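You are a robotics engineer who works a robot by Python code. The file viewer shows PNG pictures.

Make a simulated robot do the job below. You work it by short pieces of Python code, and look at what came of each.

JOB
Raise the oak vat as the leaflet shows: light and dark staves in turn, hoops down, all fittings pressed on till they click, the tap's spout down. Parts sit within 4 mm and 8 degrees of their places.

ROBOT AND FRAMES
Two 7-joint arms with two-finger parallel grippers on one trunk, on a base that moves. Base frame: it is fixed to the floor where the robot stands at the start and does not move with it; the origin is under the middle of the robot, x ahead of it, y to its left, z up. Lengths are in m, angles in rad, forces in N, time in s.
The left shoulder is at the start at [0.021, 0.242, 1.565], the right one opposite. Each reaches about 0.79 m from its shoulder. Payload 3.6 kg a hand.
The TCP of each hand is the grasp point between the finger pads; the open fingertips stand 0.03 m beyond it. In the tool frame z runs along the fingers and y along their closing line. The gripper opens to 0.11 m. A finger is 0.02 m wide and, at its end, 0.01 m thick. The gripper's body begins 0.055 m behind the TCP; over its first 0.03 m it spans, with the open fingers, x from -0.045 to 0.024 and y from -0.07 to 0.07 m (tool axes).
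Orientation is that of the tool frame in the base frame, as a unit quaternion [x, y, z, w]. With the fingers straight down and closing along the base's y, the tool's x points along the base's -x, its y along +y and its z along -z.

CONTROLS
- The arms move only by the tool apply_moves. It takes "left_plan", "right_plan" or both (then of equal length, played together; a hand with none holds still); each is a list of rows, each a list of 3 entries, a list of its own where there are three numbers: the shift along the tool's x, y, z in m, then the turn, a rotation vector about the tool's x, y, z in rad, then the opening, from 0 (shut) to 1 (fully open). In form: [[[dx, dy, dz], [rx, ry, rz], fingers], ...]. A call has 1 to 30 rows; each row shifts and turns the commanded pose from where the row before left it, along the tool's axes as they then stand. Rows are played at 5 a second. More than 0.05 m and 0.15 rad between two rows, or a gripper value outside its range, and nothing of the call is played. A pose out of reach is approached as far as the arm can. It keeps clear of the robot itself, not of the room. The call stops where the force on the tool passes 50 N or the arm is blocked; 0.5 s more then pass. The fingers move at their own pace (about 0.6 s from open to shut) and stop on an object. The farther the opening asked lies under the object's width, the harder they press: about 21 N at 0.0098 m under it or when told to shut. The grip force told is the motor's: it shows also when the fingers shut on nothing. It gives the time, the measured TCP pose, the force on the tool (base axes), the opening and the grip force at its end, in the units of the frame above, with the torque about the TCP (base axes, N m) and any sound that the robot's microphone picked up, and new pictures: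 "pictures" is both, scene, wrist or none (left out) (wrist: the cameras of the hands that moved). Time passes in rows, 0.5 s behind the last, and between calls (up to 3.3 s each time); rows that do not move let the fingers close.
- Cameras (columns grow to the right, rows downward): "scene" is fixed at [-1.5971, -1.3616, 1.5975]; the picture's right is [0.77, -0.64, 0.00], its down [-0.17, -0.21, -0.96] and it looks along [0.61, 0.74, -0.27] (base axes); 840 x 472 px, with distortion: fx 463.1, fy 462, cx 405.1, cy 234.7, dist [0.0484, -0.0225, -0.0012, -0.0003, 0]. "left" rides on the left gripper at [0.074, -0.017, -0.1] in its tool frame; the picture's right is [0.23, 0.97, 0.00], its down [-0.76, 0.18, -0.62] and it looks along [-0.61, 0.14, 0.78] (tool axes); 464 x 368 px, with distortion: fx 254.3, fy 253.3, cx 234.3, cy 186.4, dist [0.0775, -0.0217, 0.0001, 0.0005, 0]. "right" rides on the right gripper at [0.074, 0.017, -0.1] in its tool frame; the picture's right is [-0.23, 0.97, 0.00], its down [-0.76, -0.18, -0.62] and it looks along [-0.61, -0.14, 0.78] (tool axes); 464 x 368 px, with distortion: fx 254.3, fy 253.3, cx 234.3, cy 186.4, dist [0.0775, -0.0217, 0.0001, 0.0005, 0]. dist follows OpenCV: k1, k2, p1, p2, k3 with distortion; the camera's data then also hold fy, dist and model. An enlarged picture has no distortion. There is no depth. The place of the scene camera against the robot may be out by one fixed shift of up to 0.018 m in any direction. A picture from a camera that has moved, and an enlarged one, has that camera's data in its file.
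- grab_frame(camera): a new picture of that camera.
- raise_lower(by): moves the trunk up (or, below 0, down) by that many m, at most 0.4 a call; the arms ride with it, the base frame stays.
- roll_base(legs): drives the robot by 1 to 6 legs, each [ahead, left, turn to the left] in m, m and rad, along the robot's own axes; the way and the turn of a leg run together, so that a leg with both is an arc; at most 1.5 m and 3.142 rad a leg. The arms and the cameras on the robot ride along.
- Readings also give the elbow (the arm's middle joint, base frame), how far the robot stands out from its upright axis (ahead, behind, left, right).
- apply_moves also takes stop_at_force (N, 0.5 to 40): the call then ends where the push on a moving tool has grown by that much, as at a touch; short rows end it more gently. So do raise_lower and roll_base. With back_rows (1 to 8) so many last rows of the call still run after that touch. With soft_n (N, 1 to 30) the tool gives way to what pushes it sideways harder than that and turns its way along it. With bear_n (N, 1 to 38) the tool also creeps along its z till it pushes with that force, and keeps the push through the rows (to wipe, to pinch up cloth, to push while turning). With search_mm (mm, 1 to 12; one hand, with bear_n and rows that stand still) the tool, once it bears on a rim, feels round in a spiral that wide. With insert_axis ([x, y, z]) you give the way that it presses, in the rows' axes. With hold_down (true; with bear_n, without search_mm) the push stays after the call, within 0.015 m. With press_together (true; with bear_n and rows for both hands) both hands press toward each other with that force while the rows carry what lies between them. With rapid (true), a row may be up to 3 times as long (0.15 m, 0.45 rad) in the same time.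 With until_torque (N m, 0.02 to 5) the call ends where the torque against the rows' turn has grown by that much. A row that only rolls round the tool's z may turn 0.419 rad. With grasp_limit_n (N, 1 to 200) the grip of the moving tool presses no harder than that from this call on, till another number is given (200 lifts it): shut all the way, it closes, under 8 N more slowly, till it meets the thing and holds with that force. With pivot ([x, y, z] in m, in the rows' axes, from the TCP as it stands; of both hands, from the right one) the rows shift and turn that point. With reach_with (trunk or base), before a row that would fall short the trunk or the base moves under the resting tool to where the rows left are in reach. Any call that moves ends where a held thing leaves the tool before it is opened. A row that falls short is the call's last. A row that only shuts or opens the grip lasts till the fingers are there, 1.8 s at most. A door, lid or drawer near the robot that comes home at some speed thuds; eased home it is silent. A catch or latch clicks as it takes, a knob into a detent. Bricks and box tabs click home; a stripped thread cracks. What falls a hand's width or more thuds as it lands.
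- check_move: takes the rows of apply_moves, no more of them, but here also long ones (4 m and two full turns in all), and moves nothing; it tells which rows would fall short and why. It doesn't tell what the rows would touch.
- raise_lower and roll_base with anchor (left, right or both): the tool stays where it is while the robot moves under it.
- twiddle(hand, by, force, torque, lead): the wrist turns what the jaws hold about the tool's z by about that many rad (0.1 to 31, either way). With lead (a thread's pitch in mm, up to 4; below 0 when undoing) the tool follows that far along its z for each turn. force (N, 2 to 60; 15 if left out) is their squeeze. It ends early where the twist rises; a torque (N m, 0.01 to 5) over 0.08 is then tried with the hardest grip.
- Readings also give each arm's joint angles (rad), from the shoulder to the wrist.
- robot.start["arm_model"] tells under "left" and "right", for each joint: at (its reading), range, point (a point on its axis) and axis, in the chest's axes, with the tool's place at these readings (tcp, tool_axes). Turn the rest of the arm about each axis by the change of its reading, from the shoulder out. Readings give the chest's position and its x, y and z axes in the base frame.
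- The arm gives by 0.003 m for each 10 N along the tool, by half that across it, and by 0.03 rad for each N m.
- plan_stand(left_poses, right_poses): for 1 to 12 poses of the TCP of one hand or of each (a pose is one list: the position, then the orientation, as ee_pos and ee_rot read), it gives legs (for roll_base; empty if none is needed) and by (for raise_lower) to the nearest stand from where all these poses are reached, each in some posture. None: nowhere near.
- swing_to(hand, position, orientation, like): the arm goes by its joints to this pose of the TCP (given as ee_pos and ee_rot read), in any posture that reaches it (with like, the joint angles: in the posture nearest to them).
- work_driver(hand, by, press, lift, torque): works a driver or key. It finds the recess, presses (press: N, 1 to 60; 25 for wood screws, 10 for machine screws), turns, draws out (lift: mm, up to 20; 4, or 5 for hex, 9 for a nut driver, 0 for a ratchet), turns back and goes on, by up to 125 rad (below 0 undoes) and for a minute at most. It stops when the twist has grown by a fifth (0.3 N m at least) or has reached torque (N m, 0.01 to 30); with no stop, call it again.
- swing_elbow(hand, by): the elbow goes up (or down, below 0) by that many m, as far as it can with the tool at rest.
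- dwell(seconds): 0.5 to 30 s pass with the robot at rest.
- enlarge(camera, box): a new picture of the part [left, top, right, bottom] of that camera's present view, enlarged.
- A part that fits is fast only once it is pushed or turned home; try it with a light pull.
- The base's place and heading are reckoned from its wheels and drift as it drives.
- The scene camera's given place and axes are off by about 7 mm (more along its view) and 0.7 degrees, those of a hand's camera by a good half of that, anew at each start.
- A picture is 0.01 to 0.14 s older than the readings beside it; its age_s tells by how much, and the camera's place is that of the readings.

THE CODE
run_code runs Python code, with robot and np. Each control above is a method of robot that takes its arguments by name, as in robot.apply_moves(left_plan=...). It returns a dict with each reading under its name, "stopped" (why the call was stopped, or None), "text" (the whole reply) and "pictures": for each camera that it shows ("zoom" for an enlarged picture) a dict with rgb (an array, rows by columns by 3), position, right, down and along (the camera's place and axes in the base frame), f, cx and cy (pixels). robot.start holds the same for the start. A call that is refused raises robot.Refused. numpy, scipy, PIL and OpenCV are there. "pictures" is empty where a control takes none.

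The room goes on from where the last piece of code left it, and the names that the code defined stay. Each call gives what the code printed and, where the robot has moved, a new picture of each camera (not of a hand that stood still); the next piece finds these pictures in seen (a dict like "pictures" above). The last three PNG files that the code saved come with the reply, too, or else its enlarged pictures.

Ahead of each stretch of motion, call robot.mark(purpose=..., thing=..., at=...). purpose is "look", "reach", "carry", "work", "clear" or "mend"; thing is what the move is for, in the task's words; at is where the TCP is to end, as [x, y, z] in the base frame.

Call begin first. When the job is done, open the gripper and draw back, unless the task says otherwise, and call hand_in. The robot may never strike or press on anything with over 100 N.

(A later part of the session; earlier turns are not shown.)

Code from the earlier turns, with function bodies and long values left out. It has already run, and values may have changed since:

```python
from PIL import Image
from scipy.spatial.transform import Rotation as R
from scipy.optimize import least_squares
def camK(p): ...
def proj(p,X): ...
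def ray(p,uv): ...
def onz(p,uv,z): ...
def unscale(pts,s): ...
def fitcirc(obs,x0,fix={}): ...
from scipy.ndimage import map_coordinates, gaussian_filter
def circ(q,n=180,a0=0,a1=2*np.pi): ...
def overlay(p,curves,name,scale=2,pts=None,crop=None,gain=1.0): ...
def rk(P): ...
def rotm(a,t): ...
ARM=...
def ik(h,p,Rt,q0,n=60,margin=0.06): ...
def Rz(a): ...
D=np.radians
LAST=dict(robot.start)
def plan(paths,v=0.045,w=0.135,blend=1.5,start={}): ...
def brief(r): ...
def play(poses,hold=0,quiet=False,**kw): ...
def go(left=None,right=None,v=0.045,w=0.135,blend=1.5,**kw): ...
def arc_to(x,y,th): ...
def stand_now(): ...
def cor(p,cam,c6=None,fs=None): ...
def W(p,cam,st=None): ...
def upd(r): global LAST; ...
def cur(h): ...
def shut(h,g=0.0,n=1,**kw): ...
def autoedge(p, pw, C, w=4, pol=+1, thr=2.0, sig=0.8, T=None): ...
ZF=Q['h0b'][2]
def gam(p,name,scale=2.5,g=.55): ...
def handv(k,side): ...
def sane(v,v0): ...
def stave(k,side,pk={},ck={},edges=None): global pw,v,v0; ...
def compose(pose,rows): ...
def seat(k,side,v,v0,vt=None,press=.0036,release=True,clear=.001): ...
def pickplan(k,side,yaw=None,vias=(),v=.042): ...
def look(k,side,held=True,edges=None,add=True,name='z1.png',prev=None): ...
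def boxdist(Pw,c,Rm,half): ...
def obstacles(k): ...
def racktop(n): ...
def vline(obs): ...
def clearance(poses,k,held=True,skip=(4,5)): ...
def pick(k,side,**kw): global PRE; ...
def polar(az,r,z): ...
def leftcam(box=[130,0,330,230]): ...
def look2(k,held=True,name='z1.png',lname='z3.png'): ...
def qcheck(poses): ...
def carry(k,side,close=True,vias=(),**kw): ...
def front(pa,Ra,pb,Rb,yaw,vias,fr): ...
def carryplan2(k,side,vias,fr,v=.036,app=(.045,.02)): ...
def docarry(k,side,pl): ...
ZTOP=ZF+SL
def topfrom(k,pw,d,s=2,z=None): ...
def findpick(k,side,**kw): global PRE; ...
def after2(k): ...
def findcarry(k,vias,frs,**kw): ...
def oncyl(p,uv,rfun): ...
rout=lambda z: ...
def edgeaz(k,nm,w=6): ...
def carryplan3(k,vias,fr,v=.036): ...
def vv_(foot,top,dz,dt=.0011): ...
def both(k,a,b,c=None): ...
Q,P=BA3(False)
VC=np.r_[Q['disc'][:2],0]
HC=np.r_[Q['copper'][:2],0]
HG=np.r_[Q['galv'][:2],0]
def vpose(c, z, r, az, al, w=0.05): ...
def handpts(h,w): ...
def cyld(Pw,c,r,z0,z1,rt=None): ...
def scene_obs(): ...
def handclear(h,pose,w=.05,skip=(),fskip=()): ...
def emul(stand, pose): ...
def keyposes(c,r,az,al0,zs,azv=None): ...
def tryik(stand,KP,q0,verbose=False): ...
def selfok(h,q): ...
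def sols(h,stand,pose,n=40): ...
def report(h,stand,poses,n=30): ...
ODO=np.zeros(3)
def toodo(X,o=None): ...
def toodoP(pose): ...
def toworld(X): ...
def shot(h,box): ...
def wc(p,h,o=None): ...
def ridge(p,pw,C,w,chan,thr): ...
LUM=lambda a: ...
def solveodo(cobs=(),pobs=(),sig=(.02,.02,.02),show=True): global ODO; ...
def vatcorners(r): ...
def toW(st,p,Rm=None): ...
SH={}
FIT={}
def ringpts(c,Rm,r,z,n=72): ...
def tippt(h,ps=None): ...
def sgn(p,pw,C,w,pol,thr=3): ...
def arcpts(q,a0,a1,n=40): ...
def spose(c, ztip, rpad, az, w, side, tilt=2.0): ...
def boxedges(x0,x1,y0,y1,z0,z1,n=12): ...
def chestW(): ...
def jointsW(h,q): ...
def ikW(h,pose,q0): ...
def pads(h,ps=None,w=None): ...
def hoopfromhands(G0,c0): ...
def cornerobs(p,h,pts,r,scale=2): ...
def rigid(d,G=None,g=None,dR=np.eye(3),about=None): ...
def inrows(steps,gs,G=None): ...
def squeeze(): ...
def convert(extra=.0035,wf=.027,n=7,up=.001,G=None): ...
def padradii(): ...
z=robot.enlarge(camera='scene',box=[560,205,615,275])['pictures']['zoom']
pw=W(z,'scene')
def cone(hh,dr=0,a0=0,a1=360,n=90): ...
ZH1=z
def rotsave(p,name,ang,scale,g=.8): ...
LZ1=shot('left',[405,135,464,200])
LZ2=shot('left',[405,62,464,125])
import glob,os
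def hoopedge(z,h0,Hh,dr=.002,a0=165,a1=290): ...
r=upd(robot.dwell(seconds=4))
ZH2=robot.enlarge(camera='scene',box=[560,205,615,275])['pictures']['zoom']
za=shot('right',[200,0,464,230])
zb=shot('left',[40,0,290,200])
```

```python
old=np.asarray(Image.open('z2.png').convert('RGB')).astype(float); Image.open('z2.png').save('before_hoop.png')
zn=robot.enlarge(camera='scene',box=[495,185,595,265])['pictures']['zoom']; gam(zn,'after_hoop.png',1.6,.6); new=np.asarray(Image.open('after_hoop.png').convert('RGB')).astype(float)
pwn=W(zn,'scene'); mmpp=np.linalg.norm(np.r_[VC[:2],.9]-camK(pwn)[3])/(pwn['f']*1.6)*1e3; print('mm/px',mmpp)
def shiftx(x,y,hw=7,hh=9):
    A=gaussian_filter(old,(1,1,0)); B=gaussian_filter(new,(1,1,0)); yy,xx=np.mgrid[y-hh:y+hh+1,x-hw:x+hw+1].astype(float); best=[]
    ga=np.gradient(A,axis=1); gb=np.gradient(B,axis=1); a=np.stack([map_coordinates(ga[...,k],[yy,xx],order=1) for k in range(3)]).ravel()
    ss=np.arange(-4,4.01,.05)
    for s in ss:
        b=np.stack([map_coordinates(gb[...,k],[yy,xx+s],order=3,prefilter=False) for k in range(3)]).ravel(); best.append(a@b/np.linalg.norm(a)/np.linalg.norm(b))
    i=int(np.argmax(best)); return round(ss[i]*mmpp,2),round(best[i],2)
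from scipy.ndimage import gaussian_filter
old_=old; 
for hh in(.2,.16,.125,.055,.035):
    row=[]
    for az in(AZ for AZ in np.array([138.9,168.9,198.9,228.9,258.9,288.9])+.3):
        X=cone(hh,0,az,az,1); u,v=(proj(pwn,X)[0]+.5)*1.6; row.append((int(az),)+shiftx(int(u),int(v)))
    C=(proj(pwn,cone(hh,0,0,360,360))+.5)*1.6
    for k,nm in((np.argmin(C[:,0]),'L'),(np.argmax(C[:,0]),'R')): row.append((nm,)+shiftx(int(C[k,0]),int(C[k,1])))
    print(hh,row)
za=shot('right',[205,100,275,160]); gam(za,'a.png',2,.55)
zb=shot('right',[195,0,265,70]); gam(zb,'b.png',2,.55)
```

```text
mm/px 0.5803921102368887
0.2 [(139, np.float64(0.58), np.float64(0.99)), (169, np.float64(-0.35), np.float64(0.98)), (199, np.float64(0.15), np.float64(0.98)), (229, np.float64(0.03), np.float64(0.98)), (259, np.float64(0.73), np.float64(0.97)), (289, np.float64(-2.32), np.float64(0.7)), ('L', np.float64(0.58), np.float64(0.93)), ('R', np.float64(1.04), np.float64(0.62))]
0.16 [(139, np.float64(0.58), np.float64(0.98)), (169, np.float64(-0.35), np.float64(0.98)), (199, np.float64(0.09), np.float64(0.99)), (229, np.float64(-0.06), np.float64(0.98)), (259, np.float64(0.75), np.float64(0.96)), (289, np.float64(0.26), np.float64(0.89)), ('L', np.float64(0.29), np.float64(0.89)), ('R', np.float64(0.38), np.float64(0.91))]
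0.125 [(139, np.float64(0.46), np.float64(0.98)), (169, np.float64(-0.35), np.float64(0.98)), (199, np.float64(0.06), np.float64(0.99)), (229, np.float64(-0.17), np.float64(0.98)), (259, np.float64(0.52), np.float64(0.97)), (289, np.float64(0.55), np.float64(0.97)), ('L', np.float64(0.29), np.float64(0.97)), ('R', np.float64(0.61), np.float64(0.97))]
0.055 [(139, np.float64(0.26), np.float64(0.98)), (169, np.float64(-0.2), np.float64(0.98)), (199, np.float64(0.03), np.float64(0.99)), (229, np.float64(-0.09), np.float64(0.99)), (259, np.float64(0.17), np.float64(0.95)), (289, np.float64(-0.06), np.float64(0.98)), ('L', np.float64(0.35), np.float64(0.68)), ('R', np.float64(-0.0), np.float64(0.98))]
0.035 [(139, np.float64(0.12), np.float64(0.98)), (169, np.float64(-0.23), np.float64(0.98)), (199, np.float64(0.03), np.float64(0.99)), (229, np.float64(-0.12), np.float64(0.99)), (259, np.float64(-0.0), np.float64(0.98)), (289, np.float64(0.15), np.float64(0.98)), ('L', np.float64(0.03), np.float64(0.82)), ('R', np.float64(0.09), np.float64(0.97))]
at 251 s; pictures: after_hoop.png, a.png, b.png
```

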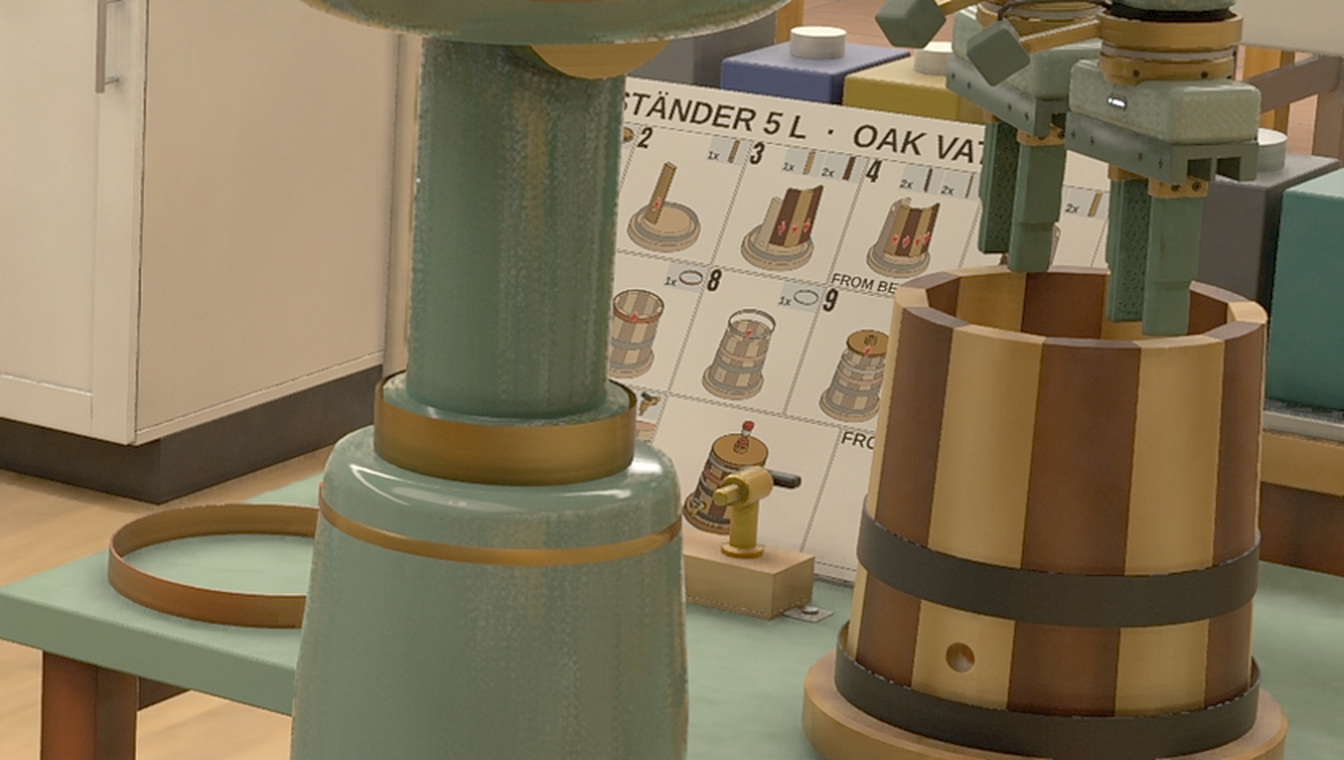

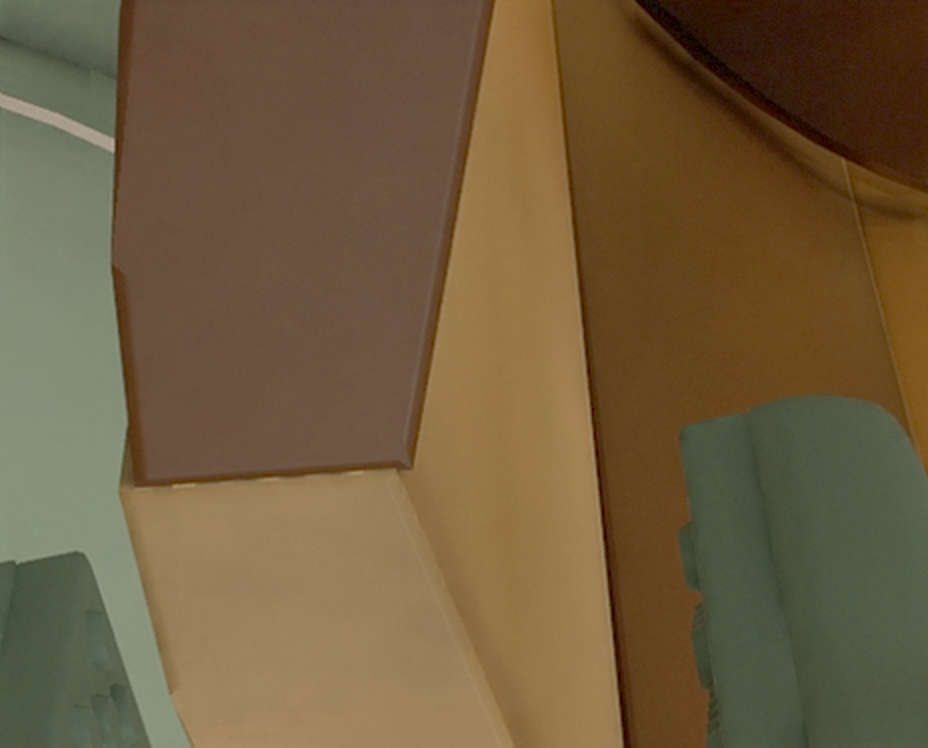

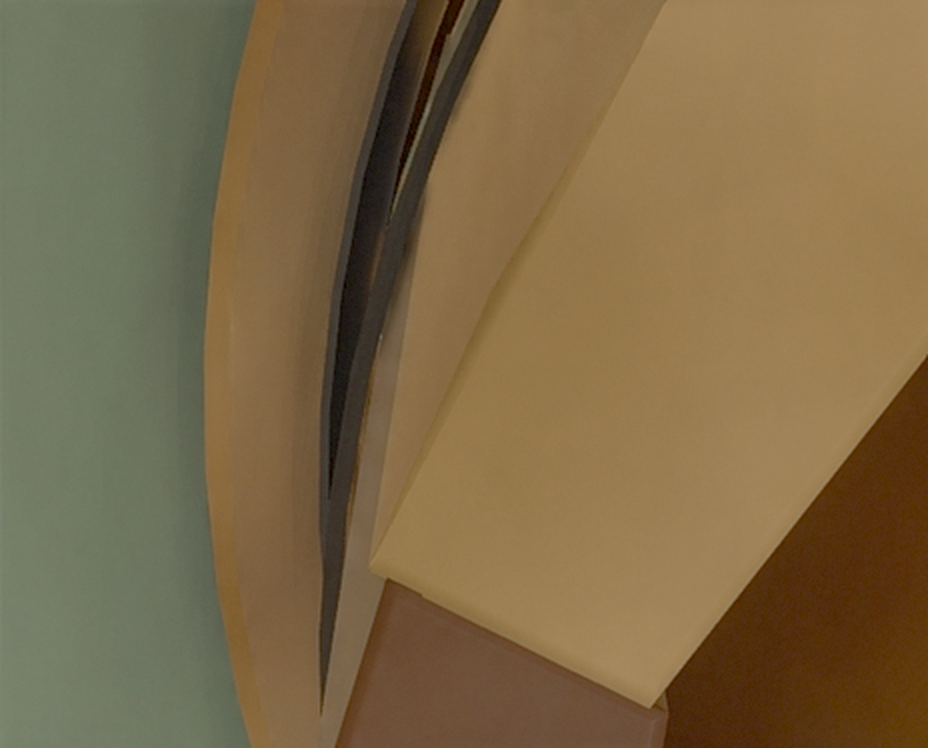

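```python
def tochest(stand,p,Rt):
    x,y,th,zc=stand; k=max(0,(1.6-zc)/.29); M=Rz(th)@rotm(np.array([0,1.,0]),.051*k); c=np.array([x,y,zc])+Rz(th)@[.0195*k,0,0]
    return M.T@(np.array(p)-c),M.T@Rt
def down(p,xaz):
    a=D(xaz); xt=np.array([np.cos(a),np.sin(a),0]); zt=np.array([0,0,-1.]); return np.array(p,float),np.c_[xt,np.cross(zt,xt),zt]
QN={'left':[.6,.5,-1.1,1.4,1.3,-1.6,.8],'right':[.6,.4,-1.2,1.4,1.2,-1.6,1.]}
def marg(h,stand,pose):
    m=ARM[h]; best=(-1,None)
    for q7 in(-1.5,0,1.5):
        q0=np.array(QN[h]); q0[6]=q7; q,e=ik(h,*tochest(stand,*pose),q0,60,0.)
        if e<5e-4:
            mg=min((q-m['rng'][:,0]).min(),(m['rng'][:,1]-q).min())
            if mg>best[0]: best=(mg,q)
    return best
print(ARM['left']['rng'].T)
KEY={'cuP':('left',spose(HC,.767,.0985,110,.002,1,3)),'cuV':('left',spose(VC,1.016,.0985,90,.002,1,3)),'cuH':('left',spose(VC,1.07,.0985,90,.002,1,3)),
 'gaP':('right',spose(HG,.765,.096,235,.002,-1,3)),'gaV':('right',spose(VC,1.016,.096,255,.002,-1,3)),
 'lidP':('right',down([.592,-.63,.811],160)),'lidV':('right',down([VC[0],VC[1],1.09],200)),
 'bungP':('left',down([.684,.158,.823],184)),'bungV':('left',down([VC[0],VC[1],1.11],150)),'lockP':('left',down([.678,.232,.85],184)),'lockV':('left',down([VC[0],VC[1],1.16],150)),
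 'capP':('left',down([.68,.372,.793],200)),'capV':('left',down([VC[0],VC[1],1.18],150))}
for st in[(.1965,-.089,D(-23),1.38),(.23,-.13,D(0),1.38),(.24,-.12,D(-4),1.34),(.24,-.10,D(-4),1.38),(.25,-.17,0,1.36)]:
    print(np.round(st,2),{k:(lambda b:None if b[1] is None else (round(b[0],2),round(b[1][3],2)))(marg(h,st,ps)) for k,(h,ps) in KEY.items()})
pw0=W(seen['scene'],'scene'); print('bench feet',onz(pw0,np.array([[421,331],[449,343],[160,440],[198,468]]),0).round(2),'top',onz(pw0,np.array([[476,270],[88,380],[100,403]]),.47).round(2))
```

```text
[[-1.1519 -0.4014 -2.5656  0.0349 -2.8623 -2.8623 -3.002 ]
 [ 2.9671  2.5656  2.5656  2.5133  2.8623  2.8623  3.002 ]]
[ 0.2  -0.09 -0.4   1.38] {'cuP': (np.float64(1.02), np.float64(1.37)), 'cuV': (np.float64(0.46), np.float64(2.05)), 'cuH': (np.float64(0.39), np.float64(2.13)), 'gaP': (np.float64(0.71), np.float64(0.74)), 'gaV': (np.float64(0.58), np.float64(1.67)), 'lidP': None, 'lidV': (np.float64(0.4), np.float64(1.54)), 'bungP': (np.float64(1.23), np.float64(1.28)), 'bungV': (np.float64(0.58), np.float64(1.88)), 'lockP': (np.float64(1.16), np.float64(1.36)), 'lockV': (np.float64(0.6), np.float64(1.91)), 'capP': (np.float64(0.57), np.float64(0.61)), 'capV': (np.float64(0.6), np.float64(1.92))}
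[ 0.23 -0.13  0.    1.38] {'cuP': (np.float64(1.17), np.float64(1.21)), 'cuV': (np.float64(0.51), np.float64(1.89)), 'cuH': (np.float64(0.5), np.float64(1.96)), 'gaP': (np.float64(1.06), np.float64(1.45)), 'gaV': (np.float64(0.37), np.float64(2.15)), 'lidP': (np.float64(0.89), np.float64(0.92)), 'lidV': (np.float64(0.52), np.float64(2.0)), 'bungP': (np.float64(0.89), np.float64(0.96)), 'bungV': (np.float64(0.44), np.float64(1.73)), 'lockP': (np.float64(1.02), np.float64(1.05)), 'lockV': (np.float64(0.46), np.float64(1.76)), 'capP': None, 'capV': (np.float64(0.46), np.float64(1.76))}
[ 0.24 -0.12 -0.07  1.34] {'cuP': (np.float64(1.03), np.float64(1.48)), 'cuV': (np.float64(0.49), np.float64(2.03)), 'cuH': (np.float64(0.44), np.float64(2.07)), 'gaP': (np.float64(0.92), np.float64(1.6)), 'gaV': (np.float64(0.31), np.float64(2.2)), 'lidP': (np.float64(1.05), np.float64(1.09)), 'lidV': (np.float64(0.48), np.float64(2.03)), 'bungP': (np.float64(1.1), np.float64(1.32)), 'bungV': (np.float64(0.5), np.float64(1.83)), 'lockP': (np.float64(1.13), np.float64(1.38)), 'lockV': (np.float64(0.5), np.float64(1.84)), 'capP': (np.float64(0.67), np.float64(0.7)), 'capV': (np.float64(0.51), np.float64(1.83))}
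[ 0.24 -0.1  -0.07  1.38] {'cuP': (np.float64(1.15), np.float64(1.36)), 'cuV': (np.float64(0.49), np.float64(1.91)), 'cuH': (np.float64(0.48), np.float64(1.98)), 'gaP': (np.float64(1.13), np.float64(1.38)), 'gaV': (np.float64(0.36), np.float64(2.15)), 'lidP': (np.float64(0.7), np.float64(0.74)), 'lidV': (np.float64(0.49), np.float64(2.03)), 'bungP': (np.float64(0.97), np.float64(1.13)), 'bungV': (np.float64(0.43), np.float64(1.72)), 'lockP': (np.float64(1.16), np.float64(1.24)), 'lockV': (np.float64(0.44), np.float64(1.75)), 'capP': (np.float64(0.26), np.float64(0.29)), 'capV': (np.float64(0.44), np.float64(1.76))}
[ 0.25 -0.17  0.    1.36] {'cuP': (np.float64(1.18), np.float64(1.21)), 'cuV': (np.float64(0.44), np.float64(2.08)), 'cuH': (np.float64(0.37), np.float64(2.14)), 'gaP': (np.float64(0.87), np.float64(1.64)), 'gaV': (np.float64(0.33), np.float64(2.19)), 'lidP': (np.float64(1.22), np.float64(1.26)), 'lidV': (np.float64(0.5), np.float64(1.99)), 'bungP': (np.float64(1.05), np.float64(1.15)), 'bungV': (np.float64(0.58), np.float64(1.94)), 'lockP': (np.float64(1.15), np.float64(1.18)), 'lockV': (np.float64(0.56), np.float64(1.96)), 'capP': None, 'capV': (np.float64(0.56), np.float64(1.96))}
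bench feet [[ 0.41  0.92  0.  ]
 [ 0.44  0.66  0.  ]
 [-1.29  0.94  0.  ]
 [-1.21  0.62  0.  ]] top [[ 0.69  0.66  0.47]
 [-1.52  0.87  0.47]
 [-1.5   0.65  0.47]]
at 251 s; pictures: none, as the robot has not moved
```

```python
STN=(.23,-.11,D(-4),1.35); STO=np.r_[toodo([STN[0],STN[1],0])[:2],STN[2]-ODO[2]]
CU=spose(HC,.7667,.0988,100,.002,1,3); GA=spose(HG,.7645,.0961,240,.002,-1,3)
x0,y0,t0=LAST['robot x, y, heading']
def premove(pose,dz):
    M=Rz(t0-STN[2]); return M@(pose[0]-[STN[0],STN[1],0])+[x0,y0,dz],M@pose[1]
tl=premove(CU,.25+.035); tr=premove(GA,.25+.037); print(tl[0],tr[0])
G={h:cur(h) for h in('left','right')}
pp=plan({'left':[(G['left'][0]+[.004,.006,.03],None,None),(tl[0],tl[1],.2)],'right':[(G['right'][0]+[-.004,-.006,.03],None,None),(tr[0],tr[1],.2)]},v=.045,w=.13,blend=1.2); print(len(pp['left']),qcheck(pp))
print([min(handclear(h,(x,Rm),.03)[0][1] for x,Rm,g in pp[h]) for h in pp])
robot.mark(purpose='reach',thing='copper hoop',at=list(map(float,CU[0])))
r=play(pp)
if not r['stopped']:
    leg=arc_to(*STO); print(leg); r=upd(robot.roll_base(legs=[leg])); brief(r); print(r['robot x, y, heading'],STO)
    for h in('left','right'):
        p=shot(h,[0,0,464,368]); SH[h]=p
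        overlay(wc(p,h),[circ(Q[k])[::3] for k in('copper','galv','lid','h0b')]+[vatcorners(.0924),np.array([P['bung'],P['cap'],P['locktop'],P['screw']])],h+'.png',2,gain=1.3)
```

```text
[0.6116 0.301  1.0816] [ 0.3415 -0.566   1.0814]
13 every row is in reach
[3, 5]
t=253.8 stopped=None
 left p=[0.6124 0.3036 1.0796] F=[0.6, -1.1, 0.3] M=[0.03, -0.01, 0.02] w=0.0222 gf=0.0 q=[-0.27  0.5   0.39  1.49  1.04 -1.71  0.4 ]
 right p=[ 0.34   -0.566   1.0806] F=[0.5, 0.1, 0.9] M=[0.02, 0.03, 0.01] w=0.0224 gf=0.1 q=[ 0.14  0.85 -0.65  1.59  1.2  -1.52  1.36] 
 left joints allow a turn about the tool's z of: [3.665, -4.538] | right joints allow a turn about the tool's z of: [2.443, -4.363]
 err left [ 0.7  2.4 -1.9] mm [-0.18 -0.13  0.21] deg; rows 12
 err right [-1.   0.9 -0.7] mm [-0.28 -0.11 -0.06] deg; rows 12
[0.03761360078791521, -0.011545757888080503, 0.32901341224385006]
t=255.4 stopped=None
 left p=[0.4947 0.3969 1.0792] F=[-0.5, 0.0, 0.0] M=[0.0, 0.0, -0.01] w=0.0222 gf=0.0 q=[-0.27  0.5   0.39  1.5   1.04 -1.72  0.4 ]
 right p=[ 0.5176 -0.5134  1.0815] F=[-0.2, 0.6, -0.1] M=[-0.01, 0.01, -0.01] w=0.0224 gf=0.1 q=[ 0.14  0.85 -0.65  1.59  1.2  -1.52  1.37] 
 
[0.2273, -0.116, -0.071] [ 0.2259 -0.114  -0.072 ]
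at 255 s; pictures: scene, right, left, left.png, right.png
```

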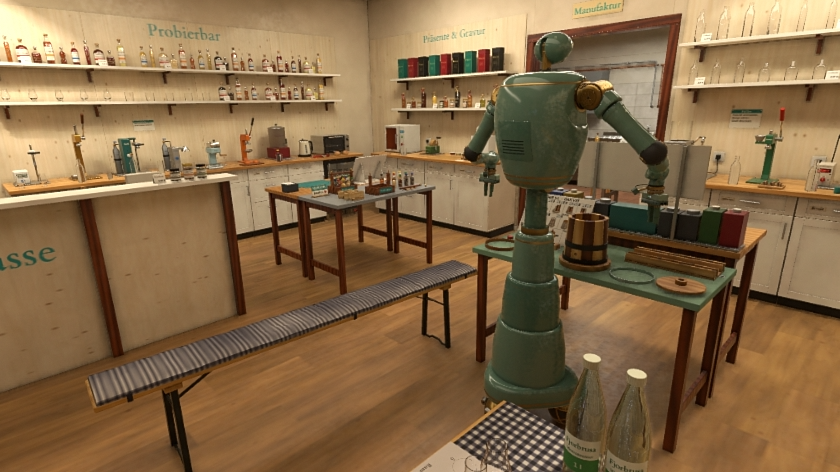

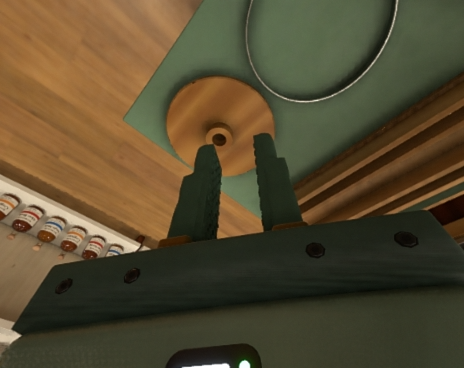

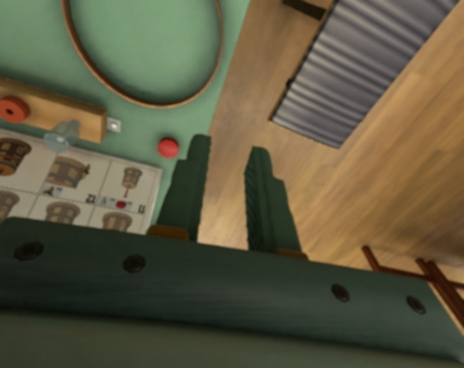

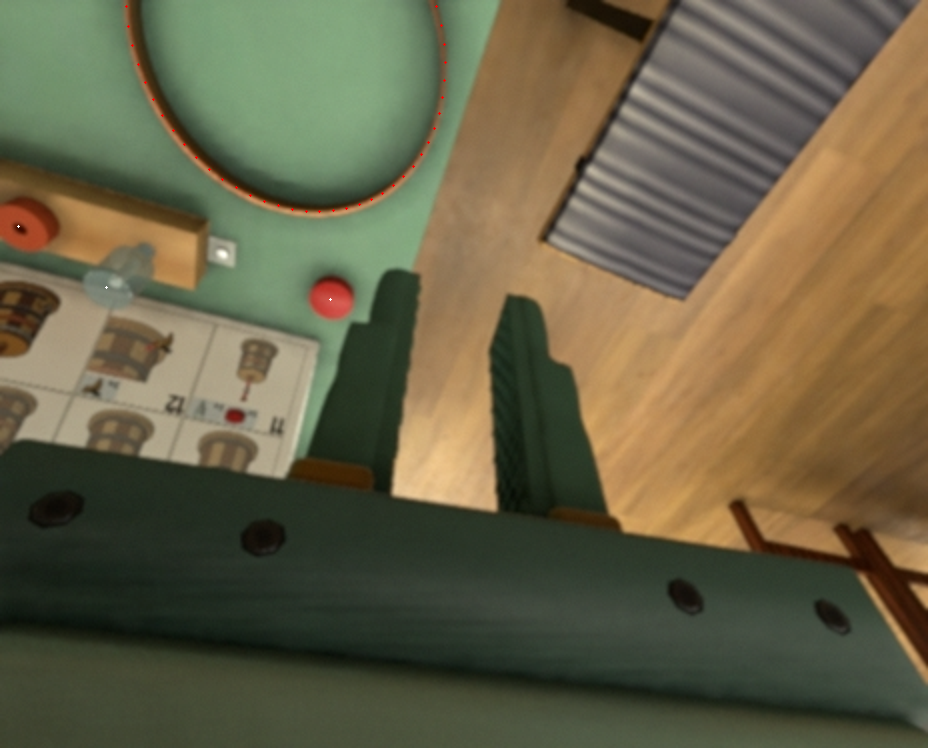

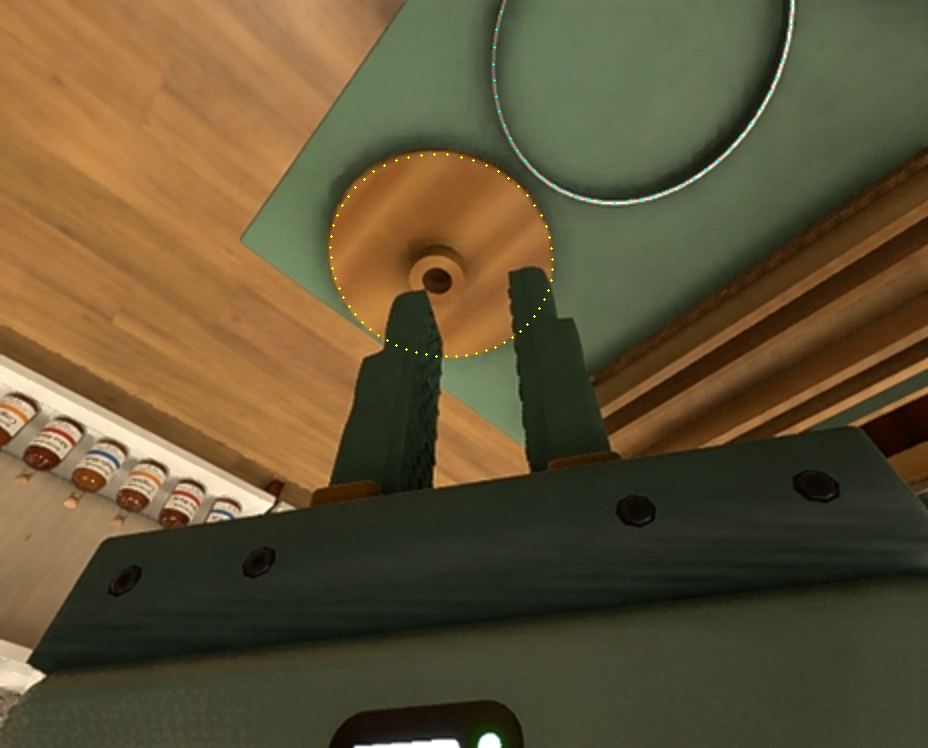

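```python
FIT['R_lid1']=wc(shot('right',[150,60,290,190]),'right'); FIT['L_cap1']=wc(shot('left',[140,120,200,175]),'left')
OB=[(SH['right'],'right',ridge(SH['right'],wc(SH['right'],'right'),arcpts(Q['galv'],0,360,120),4,lambda a:a[...,0]+a[...,2]-a[...,1],4),Q['galv']),
    (SH['left'],'left',ridge(SH['left'],wc(SH['left'],'left'),arcpts(Q['copper'],0,360,120),4,lambda a:a[...,0],4),Q['copper'])]
r=upd(robot.raise_lower(by=-0.247)); brief(r); print(stand_now())
for h in('left','right'): SH[h]=shot(h,[0,0,464,368])
OB2=[(SH['right'],'right',ridge(SH['right'],wc(SH['right'],'right'),arcpts(Q['galv'],0,360,160),7,lambda a:a[...,0]+a[...,2]-a[...,1],4),Q['galv']),
    (SH['left'],'left',ridge(SH['left'],wc(SH['left'],'left'),arcpts(Q['copper'],0,360,160),7,lambda a:a[...,0],4),Q['copper'])]
print([len(o[2]) for o in OB+OB2]); solveodo(cobs=OB)
for h,o in zip(('right','left'),OB2):
    overlay(wc(SH[h],h),[circ(Q[k])[::3] for k in('copper','galv','lid')]+pads(h,(toworld(cur(h)[0]),cur(h)[1])),h+'.png',2,gain=1.3,pts=o[2])
```

```text
t=258.9 stopped=None
 left p=[0.4951 0.3972 0.8322] F=[0.0, -0.3, -0.4] M=[-0.05, 0.01, 0.03] w=0.0222 gf=0.0 q=[-0.36  0.72  0.2   1.53  1.17 -1.52  0.52]
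 right p=[ 0.5174 -0.514   0.8355] F=[0.0, 0.6, 0.4] M=[0.02, 0.0, -0.03] w=0.0224 gf=0.0 q=[ 0.16  0.9  -0.69  1.64  1.2  -1.48  1.4 ] 
 
(0.2418, -0.1169, np.float64(-0.07372464131631333), 1.3516)
[72, 69, 63, 59]
ODO [3.2 5.3] 0.32 n 144 med 0.3
at 259 s; pictures: scene, right, left, right.png, left.png
```

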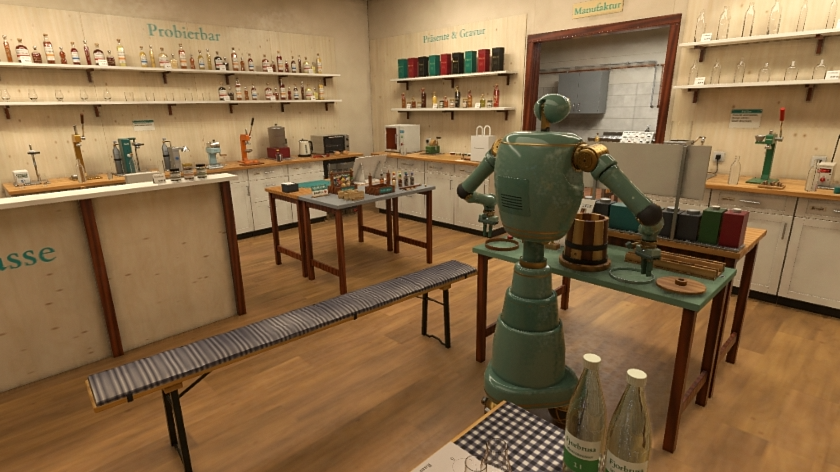

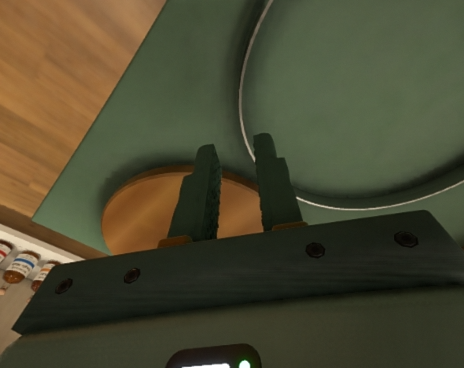

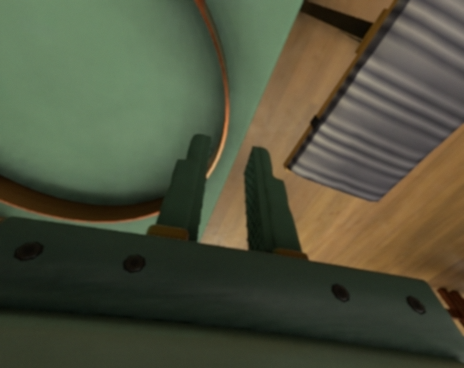

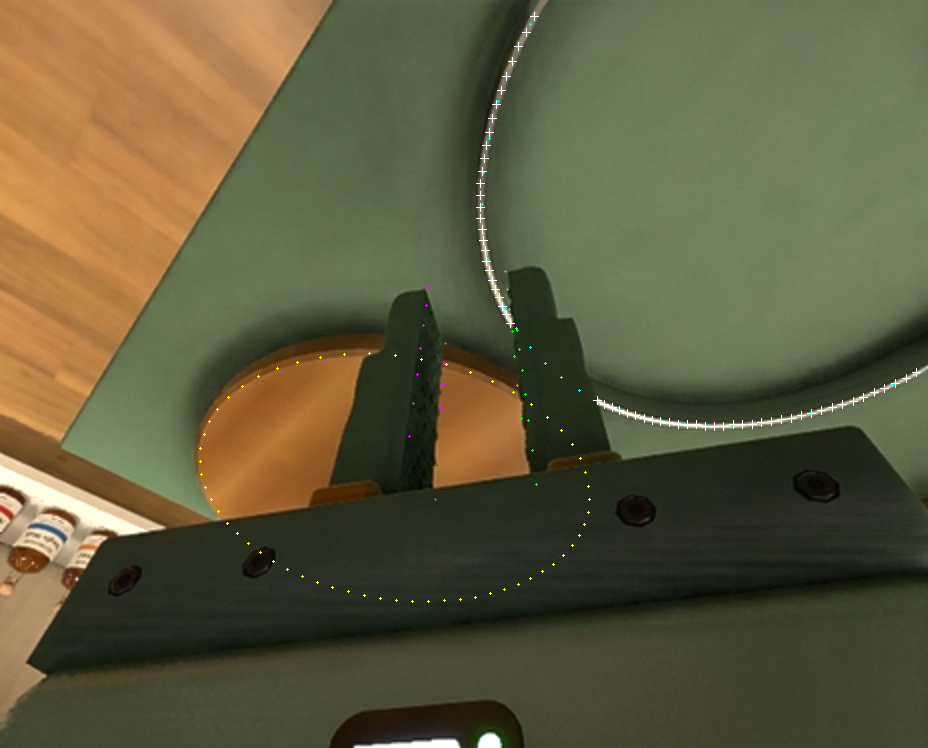

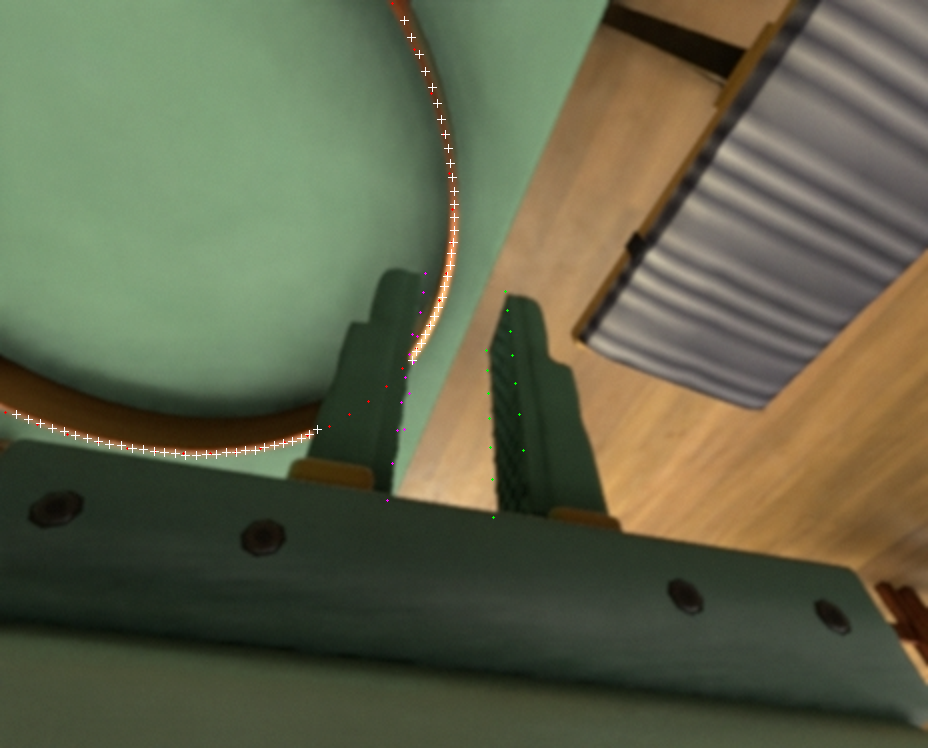

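```python
qc,e=fitcirc([(cor(SH['left'],'left'),OB2[1][2])],np.r_[toodo(Q['copper'][:3]),.0972],{'z':.7807,'r':.0972}); qg,e2=fitcirc([(cor(SH['right'],'right'),OB2[0][2])],np.r_[toodo(Q['galv'][:3]),.0946],{'z':.7743,'r':.0946})
print(qc,e,toodo(Q['copper'][:3]),qg,e2,toodo(Q['galv'][:3]))
FIT['R_lid2']=wc(shot('right',[90,150,300,270]),'right')
CU=spose(qc,.7660,.0990,100,.002,1,3)
r=go(left=[(CU[0],CU[1],.14)],v=.014,w=.1,blend=1,stop_at_force=8)
if not r['stopped']:
    r=shut('left',0.,2); brief(r); GP=cur('left'); print((GP[0]-CU[0])*1e3,np.degrees(R.from_matrix(GP[1]@CU[1].T).as_rotvec()))
    robot.mark(purpose='carry',thing='copper hoop',at=[0.552,-0.092,1.046])
    r=play(plan({'left':[(CU[0]+[0,0,.035],CU[1],0.)]},v=.015,blend=1,start={'left':CU}),pictures='wrist')
    G=cur('left'); Rs=G[1]@GP[1].T; c=G[0]+Rs@(np.array([qc[0],qc[1],.7592])-GP[0])
    p=shot('left',[0,0,464,368]); SH['left']=p
    overlay(cor(p,'left'),[ringpts(c,Rs,.0972,.0215),ringpts(c,Rs,.0985,0)],'left.png',2,gain=1.5)
    z=robot.enlarge(camera='scene',box=[470,200,540,265])['pictures']['zoom']
    overlay(W(z,'scene'),[toworld(ringpts(c,Rs,.0972,.0215)),toworld(ringpts(c,Rs,.0985,0))],'z.png',1.5,gain=1.3)
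```

```text
[0.5141 0.301  0.7807 0.0972] 0.000319627002974419 [0.5144 0.3004 0.7807] [ 0.567  -0.4325  0.7743  0.0946] 0.00017249786709435454 [ 0.5669 -0.4318  0.7743]
t=261.0 stopped=None
 left p=[0.4967 0.3947 0.797 ] F=[-0.7, 0.0, 0.4] M=[-0.01, 0.0, 0.01] w=0.0159 gf=0.0 q=[-0.28  0.67  0.13  1.38  1.09 -1.41  0.43]
 right p=[ 0.5172 -0.5138  0.8348] F=[-0.2, 0.5, -0.1] M=[0.0, 0.04, 0.03] w=0.0224 gf=0.0 q=[ 0.16  0.9  -0.69  1.64  1.2  -1.48  1.4 ] 
 left joints allow a turn about the tool's z of: [3.665, -4.538]
 err left [-0.1 -1.3  0.3] mm [-0.16 -0.04  0.03] deg; rows 4
t=261.7 stopped=None
 left p=[0.4967 0.3946 0.7969] F=[-0.1, 0.1, 0.0] M=[0.01, 0.04, -0.05] w=0.0010 gf=21.2 q=[-0.28  0.67  0.13  1.38  1.09 -1.41  0.43]
 right p=[ 0.5172 -0.5138  0.8348] F=[-0.4, 0.4, 0.6] M=[0.01, 0.0, -0.02] w=0.0224 gf=0.0 q=[ 0.16  0.9  -0.69  1.64  1.2  -1.48  1.4 ] 
 left joints allow a turn about the tool's z of: [3.665, -4.538]
[-0.0784 -1.3457  0.1475] [-0.2002 -0.0169 -0.1459]
t=262.9 stopped=None
 left p=[0.4977 0.394  0.8325] F=[-0.8, 0.0, -2.2] M=[0.15, 0.03, 0.01] w=0.0010 gf=20.7 q=[-0.35  0.72  0.18  1.53  1.16 -1.51  0.53]
 right p=[ 0.5173 -0.5137  0.8348] F=[0.5, -0.3, -0.1] M=[-0.01, 0.0, 0.0] w=0.0224 gf=0.0 q=[ 0.16  0.9  -0.69  1.64  1.2  -1.48  1.4 ] 
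 left joints allow a turn about the tool's z of: [3.665, -4.712]
 err left [-0.1 -2.4  1.3] mm [ 0.05 -0.09 -0.1 ] deg; rows 4
at 263 s; pictures: scene, left, left.png, z.png
```

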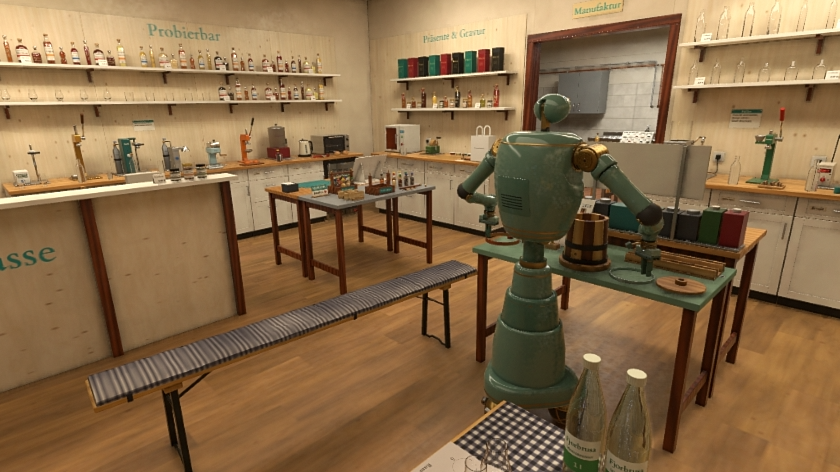

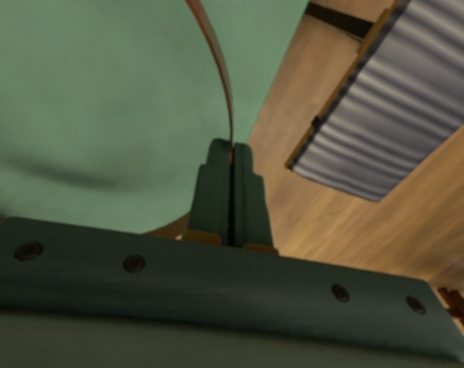

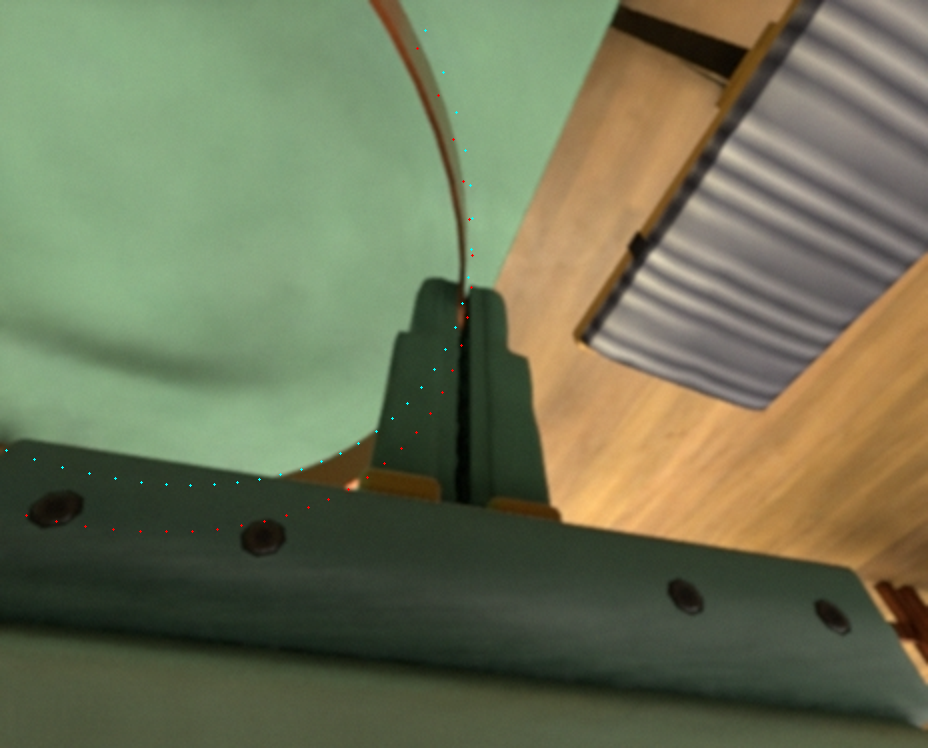

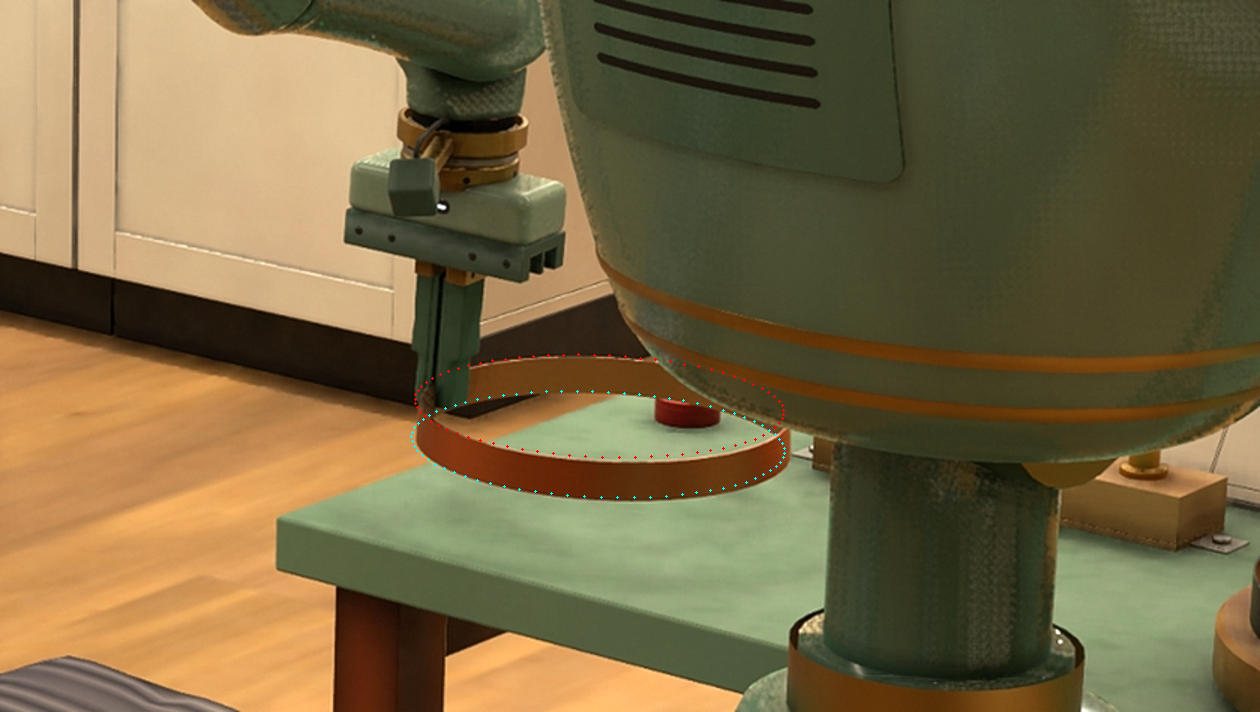

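```python
def ringres(pw,pts,c,Rm,r,zz):
    X=onplane_(pw,pts,c+Rm[:,2]*zz,Rm[:,2]); L=(X-c)@Rm; a=np.arctan2(L[:,1],L[:,0])
    C=c+np.c_[r*np.cos(a),r*np.sin(a),np.full(len(a),zz)]@Rm.T; T=np.c_[-np.sin(a),np.cos(a),0*a]@Rm.T
    o,v=ray(pw,pts); n=np.cross(C-o,T); n/=np.linalg.norm(n,axis=1,keepdims=True); return (n*v).sum(1)*np.linalg.norm(C-o,axis=1)
def onplane_(pw,pts,p0,n):
    o,v=ray(pw,pts); return o+v*(((p0-o)@n)/(v@n))[:,None]
def fithoop(obs,c,Rs,grip):
    def pose(k): dR=R.from_rotvec(k[:3]).as_matrix(); return grip+dR@(c-grip)+k[3:],dR@Rs
    def res(k):
        cc,RR=pose(k); return np.concatenate([ringres(pw,pts,cc,RR,r,zz)/s for pw,pts,r,zz,s in obs]+[k[:3]/.08,k[3:]/.0007])
    s=least_squares(res,np.zeros(6),x_scale=[.01]*3+[.001]*3,loss='soft_l1'); print('fit',np.degrees(s.x[:3]).round(2),(s.x[3:]*1e3).round(1),'res',np.abs(s.fun).mean().round(2)); return pose(s.x)
pl=cor(SH['left'],'left'); zs=z; pws=W(zs,'scene')
obs=[(pl,unscale(np.array([(372,2),(404,62),(430,125),(447,185)],float),2),.0965,.0215,3e-4),(pl,unscale(np.array([(403,2),(431,60),(452,120),(464,190)],float),2),.0993,0,3e-4),
     (pl,unscale(np.array([(278,476),(320,461),(350,447),(373,434)],float),2),.0977,0,3e-4)]
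grip=G[0]+G[1]@[0,0,.023]; c1,R1=fithoop(obs,c,Rs,grip)
overlay(pws,[toworld(ringpts(c1,R1,.0972,.0215)),toworld(ringpts(c1,R1,.0993,0))],'z.png',1.5,gain=1.3)
CUin=(G[1].T@(c1-G[0]),G[1].T@R1); print(CUin[0],np.degrees(np.arccos(R1[2,2])))
VO=toodo([VC[0],-.1829,ZTOP])[:2]; print(VO)
def handfor(inhand,cpos,Rhand0,level=1.):
    # hand pose that puts the held ring's bottom centre at cpos, with its axis upright
    ax=Rhand0@inhand[1][:,2]; dR=R.from_rotvec(np.cross(ax,[0,0,1.])*level).as_matrix(); Rh=dR@Rhand0; return np.array(cpos)-Rh@inhand[0],Rh
T=handfor(CUin,np.r_[VO,ZTOP+.028],CU[1]); print(T[0])
pp=plan({'left':[([.525,.385,.93],None,0.),([.585,.22,1.085],T[1],0.),(T[0]+[.005,.05,.008],T[1],0.),(T[0],T[1],0.)]},v=.036,w=.1,blend=2.5); print(len(pp['left']),qcheck(pp))
ob=scene_obs(); print([min(ob[k](ringpts(x+Rm@CUin[0],Rm@CUin[1],.0995,0)) for x,Rm,g in pp['left']).round(3) for k in('vat','lock','leaf')])
```

```text
fit [ 2.23 -0.6   1.23] [ 0.2 -2.1  0. ] res 0.62
[-0.0027 -0.0985  0.0355] 2.562516105799877
[ 0.5695 -0.188 ]
[ 0.5505 -0.0918  1.0782]
22 every row is in reach
[np.float64(0.027), np.float64(0.04), np.float64(0.142)]
at 263 s; pictures: scene, z.png
```

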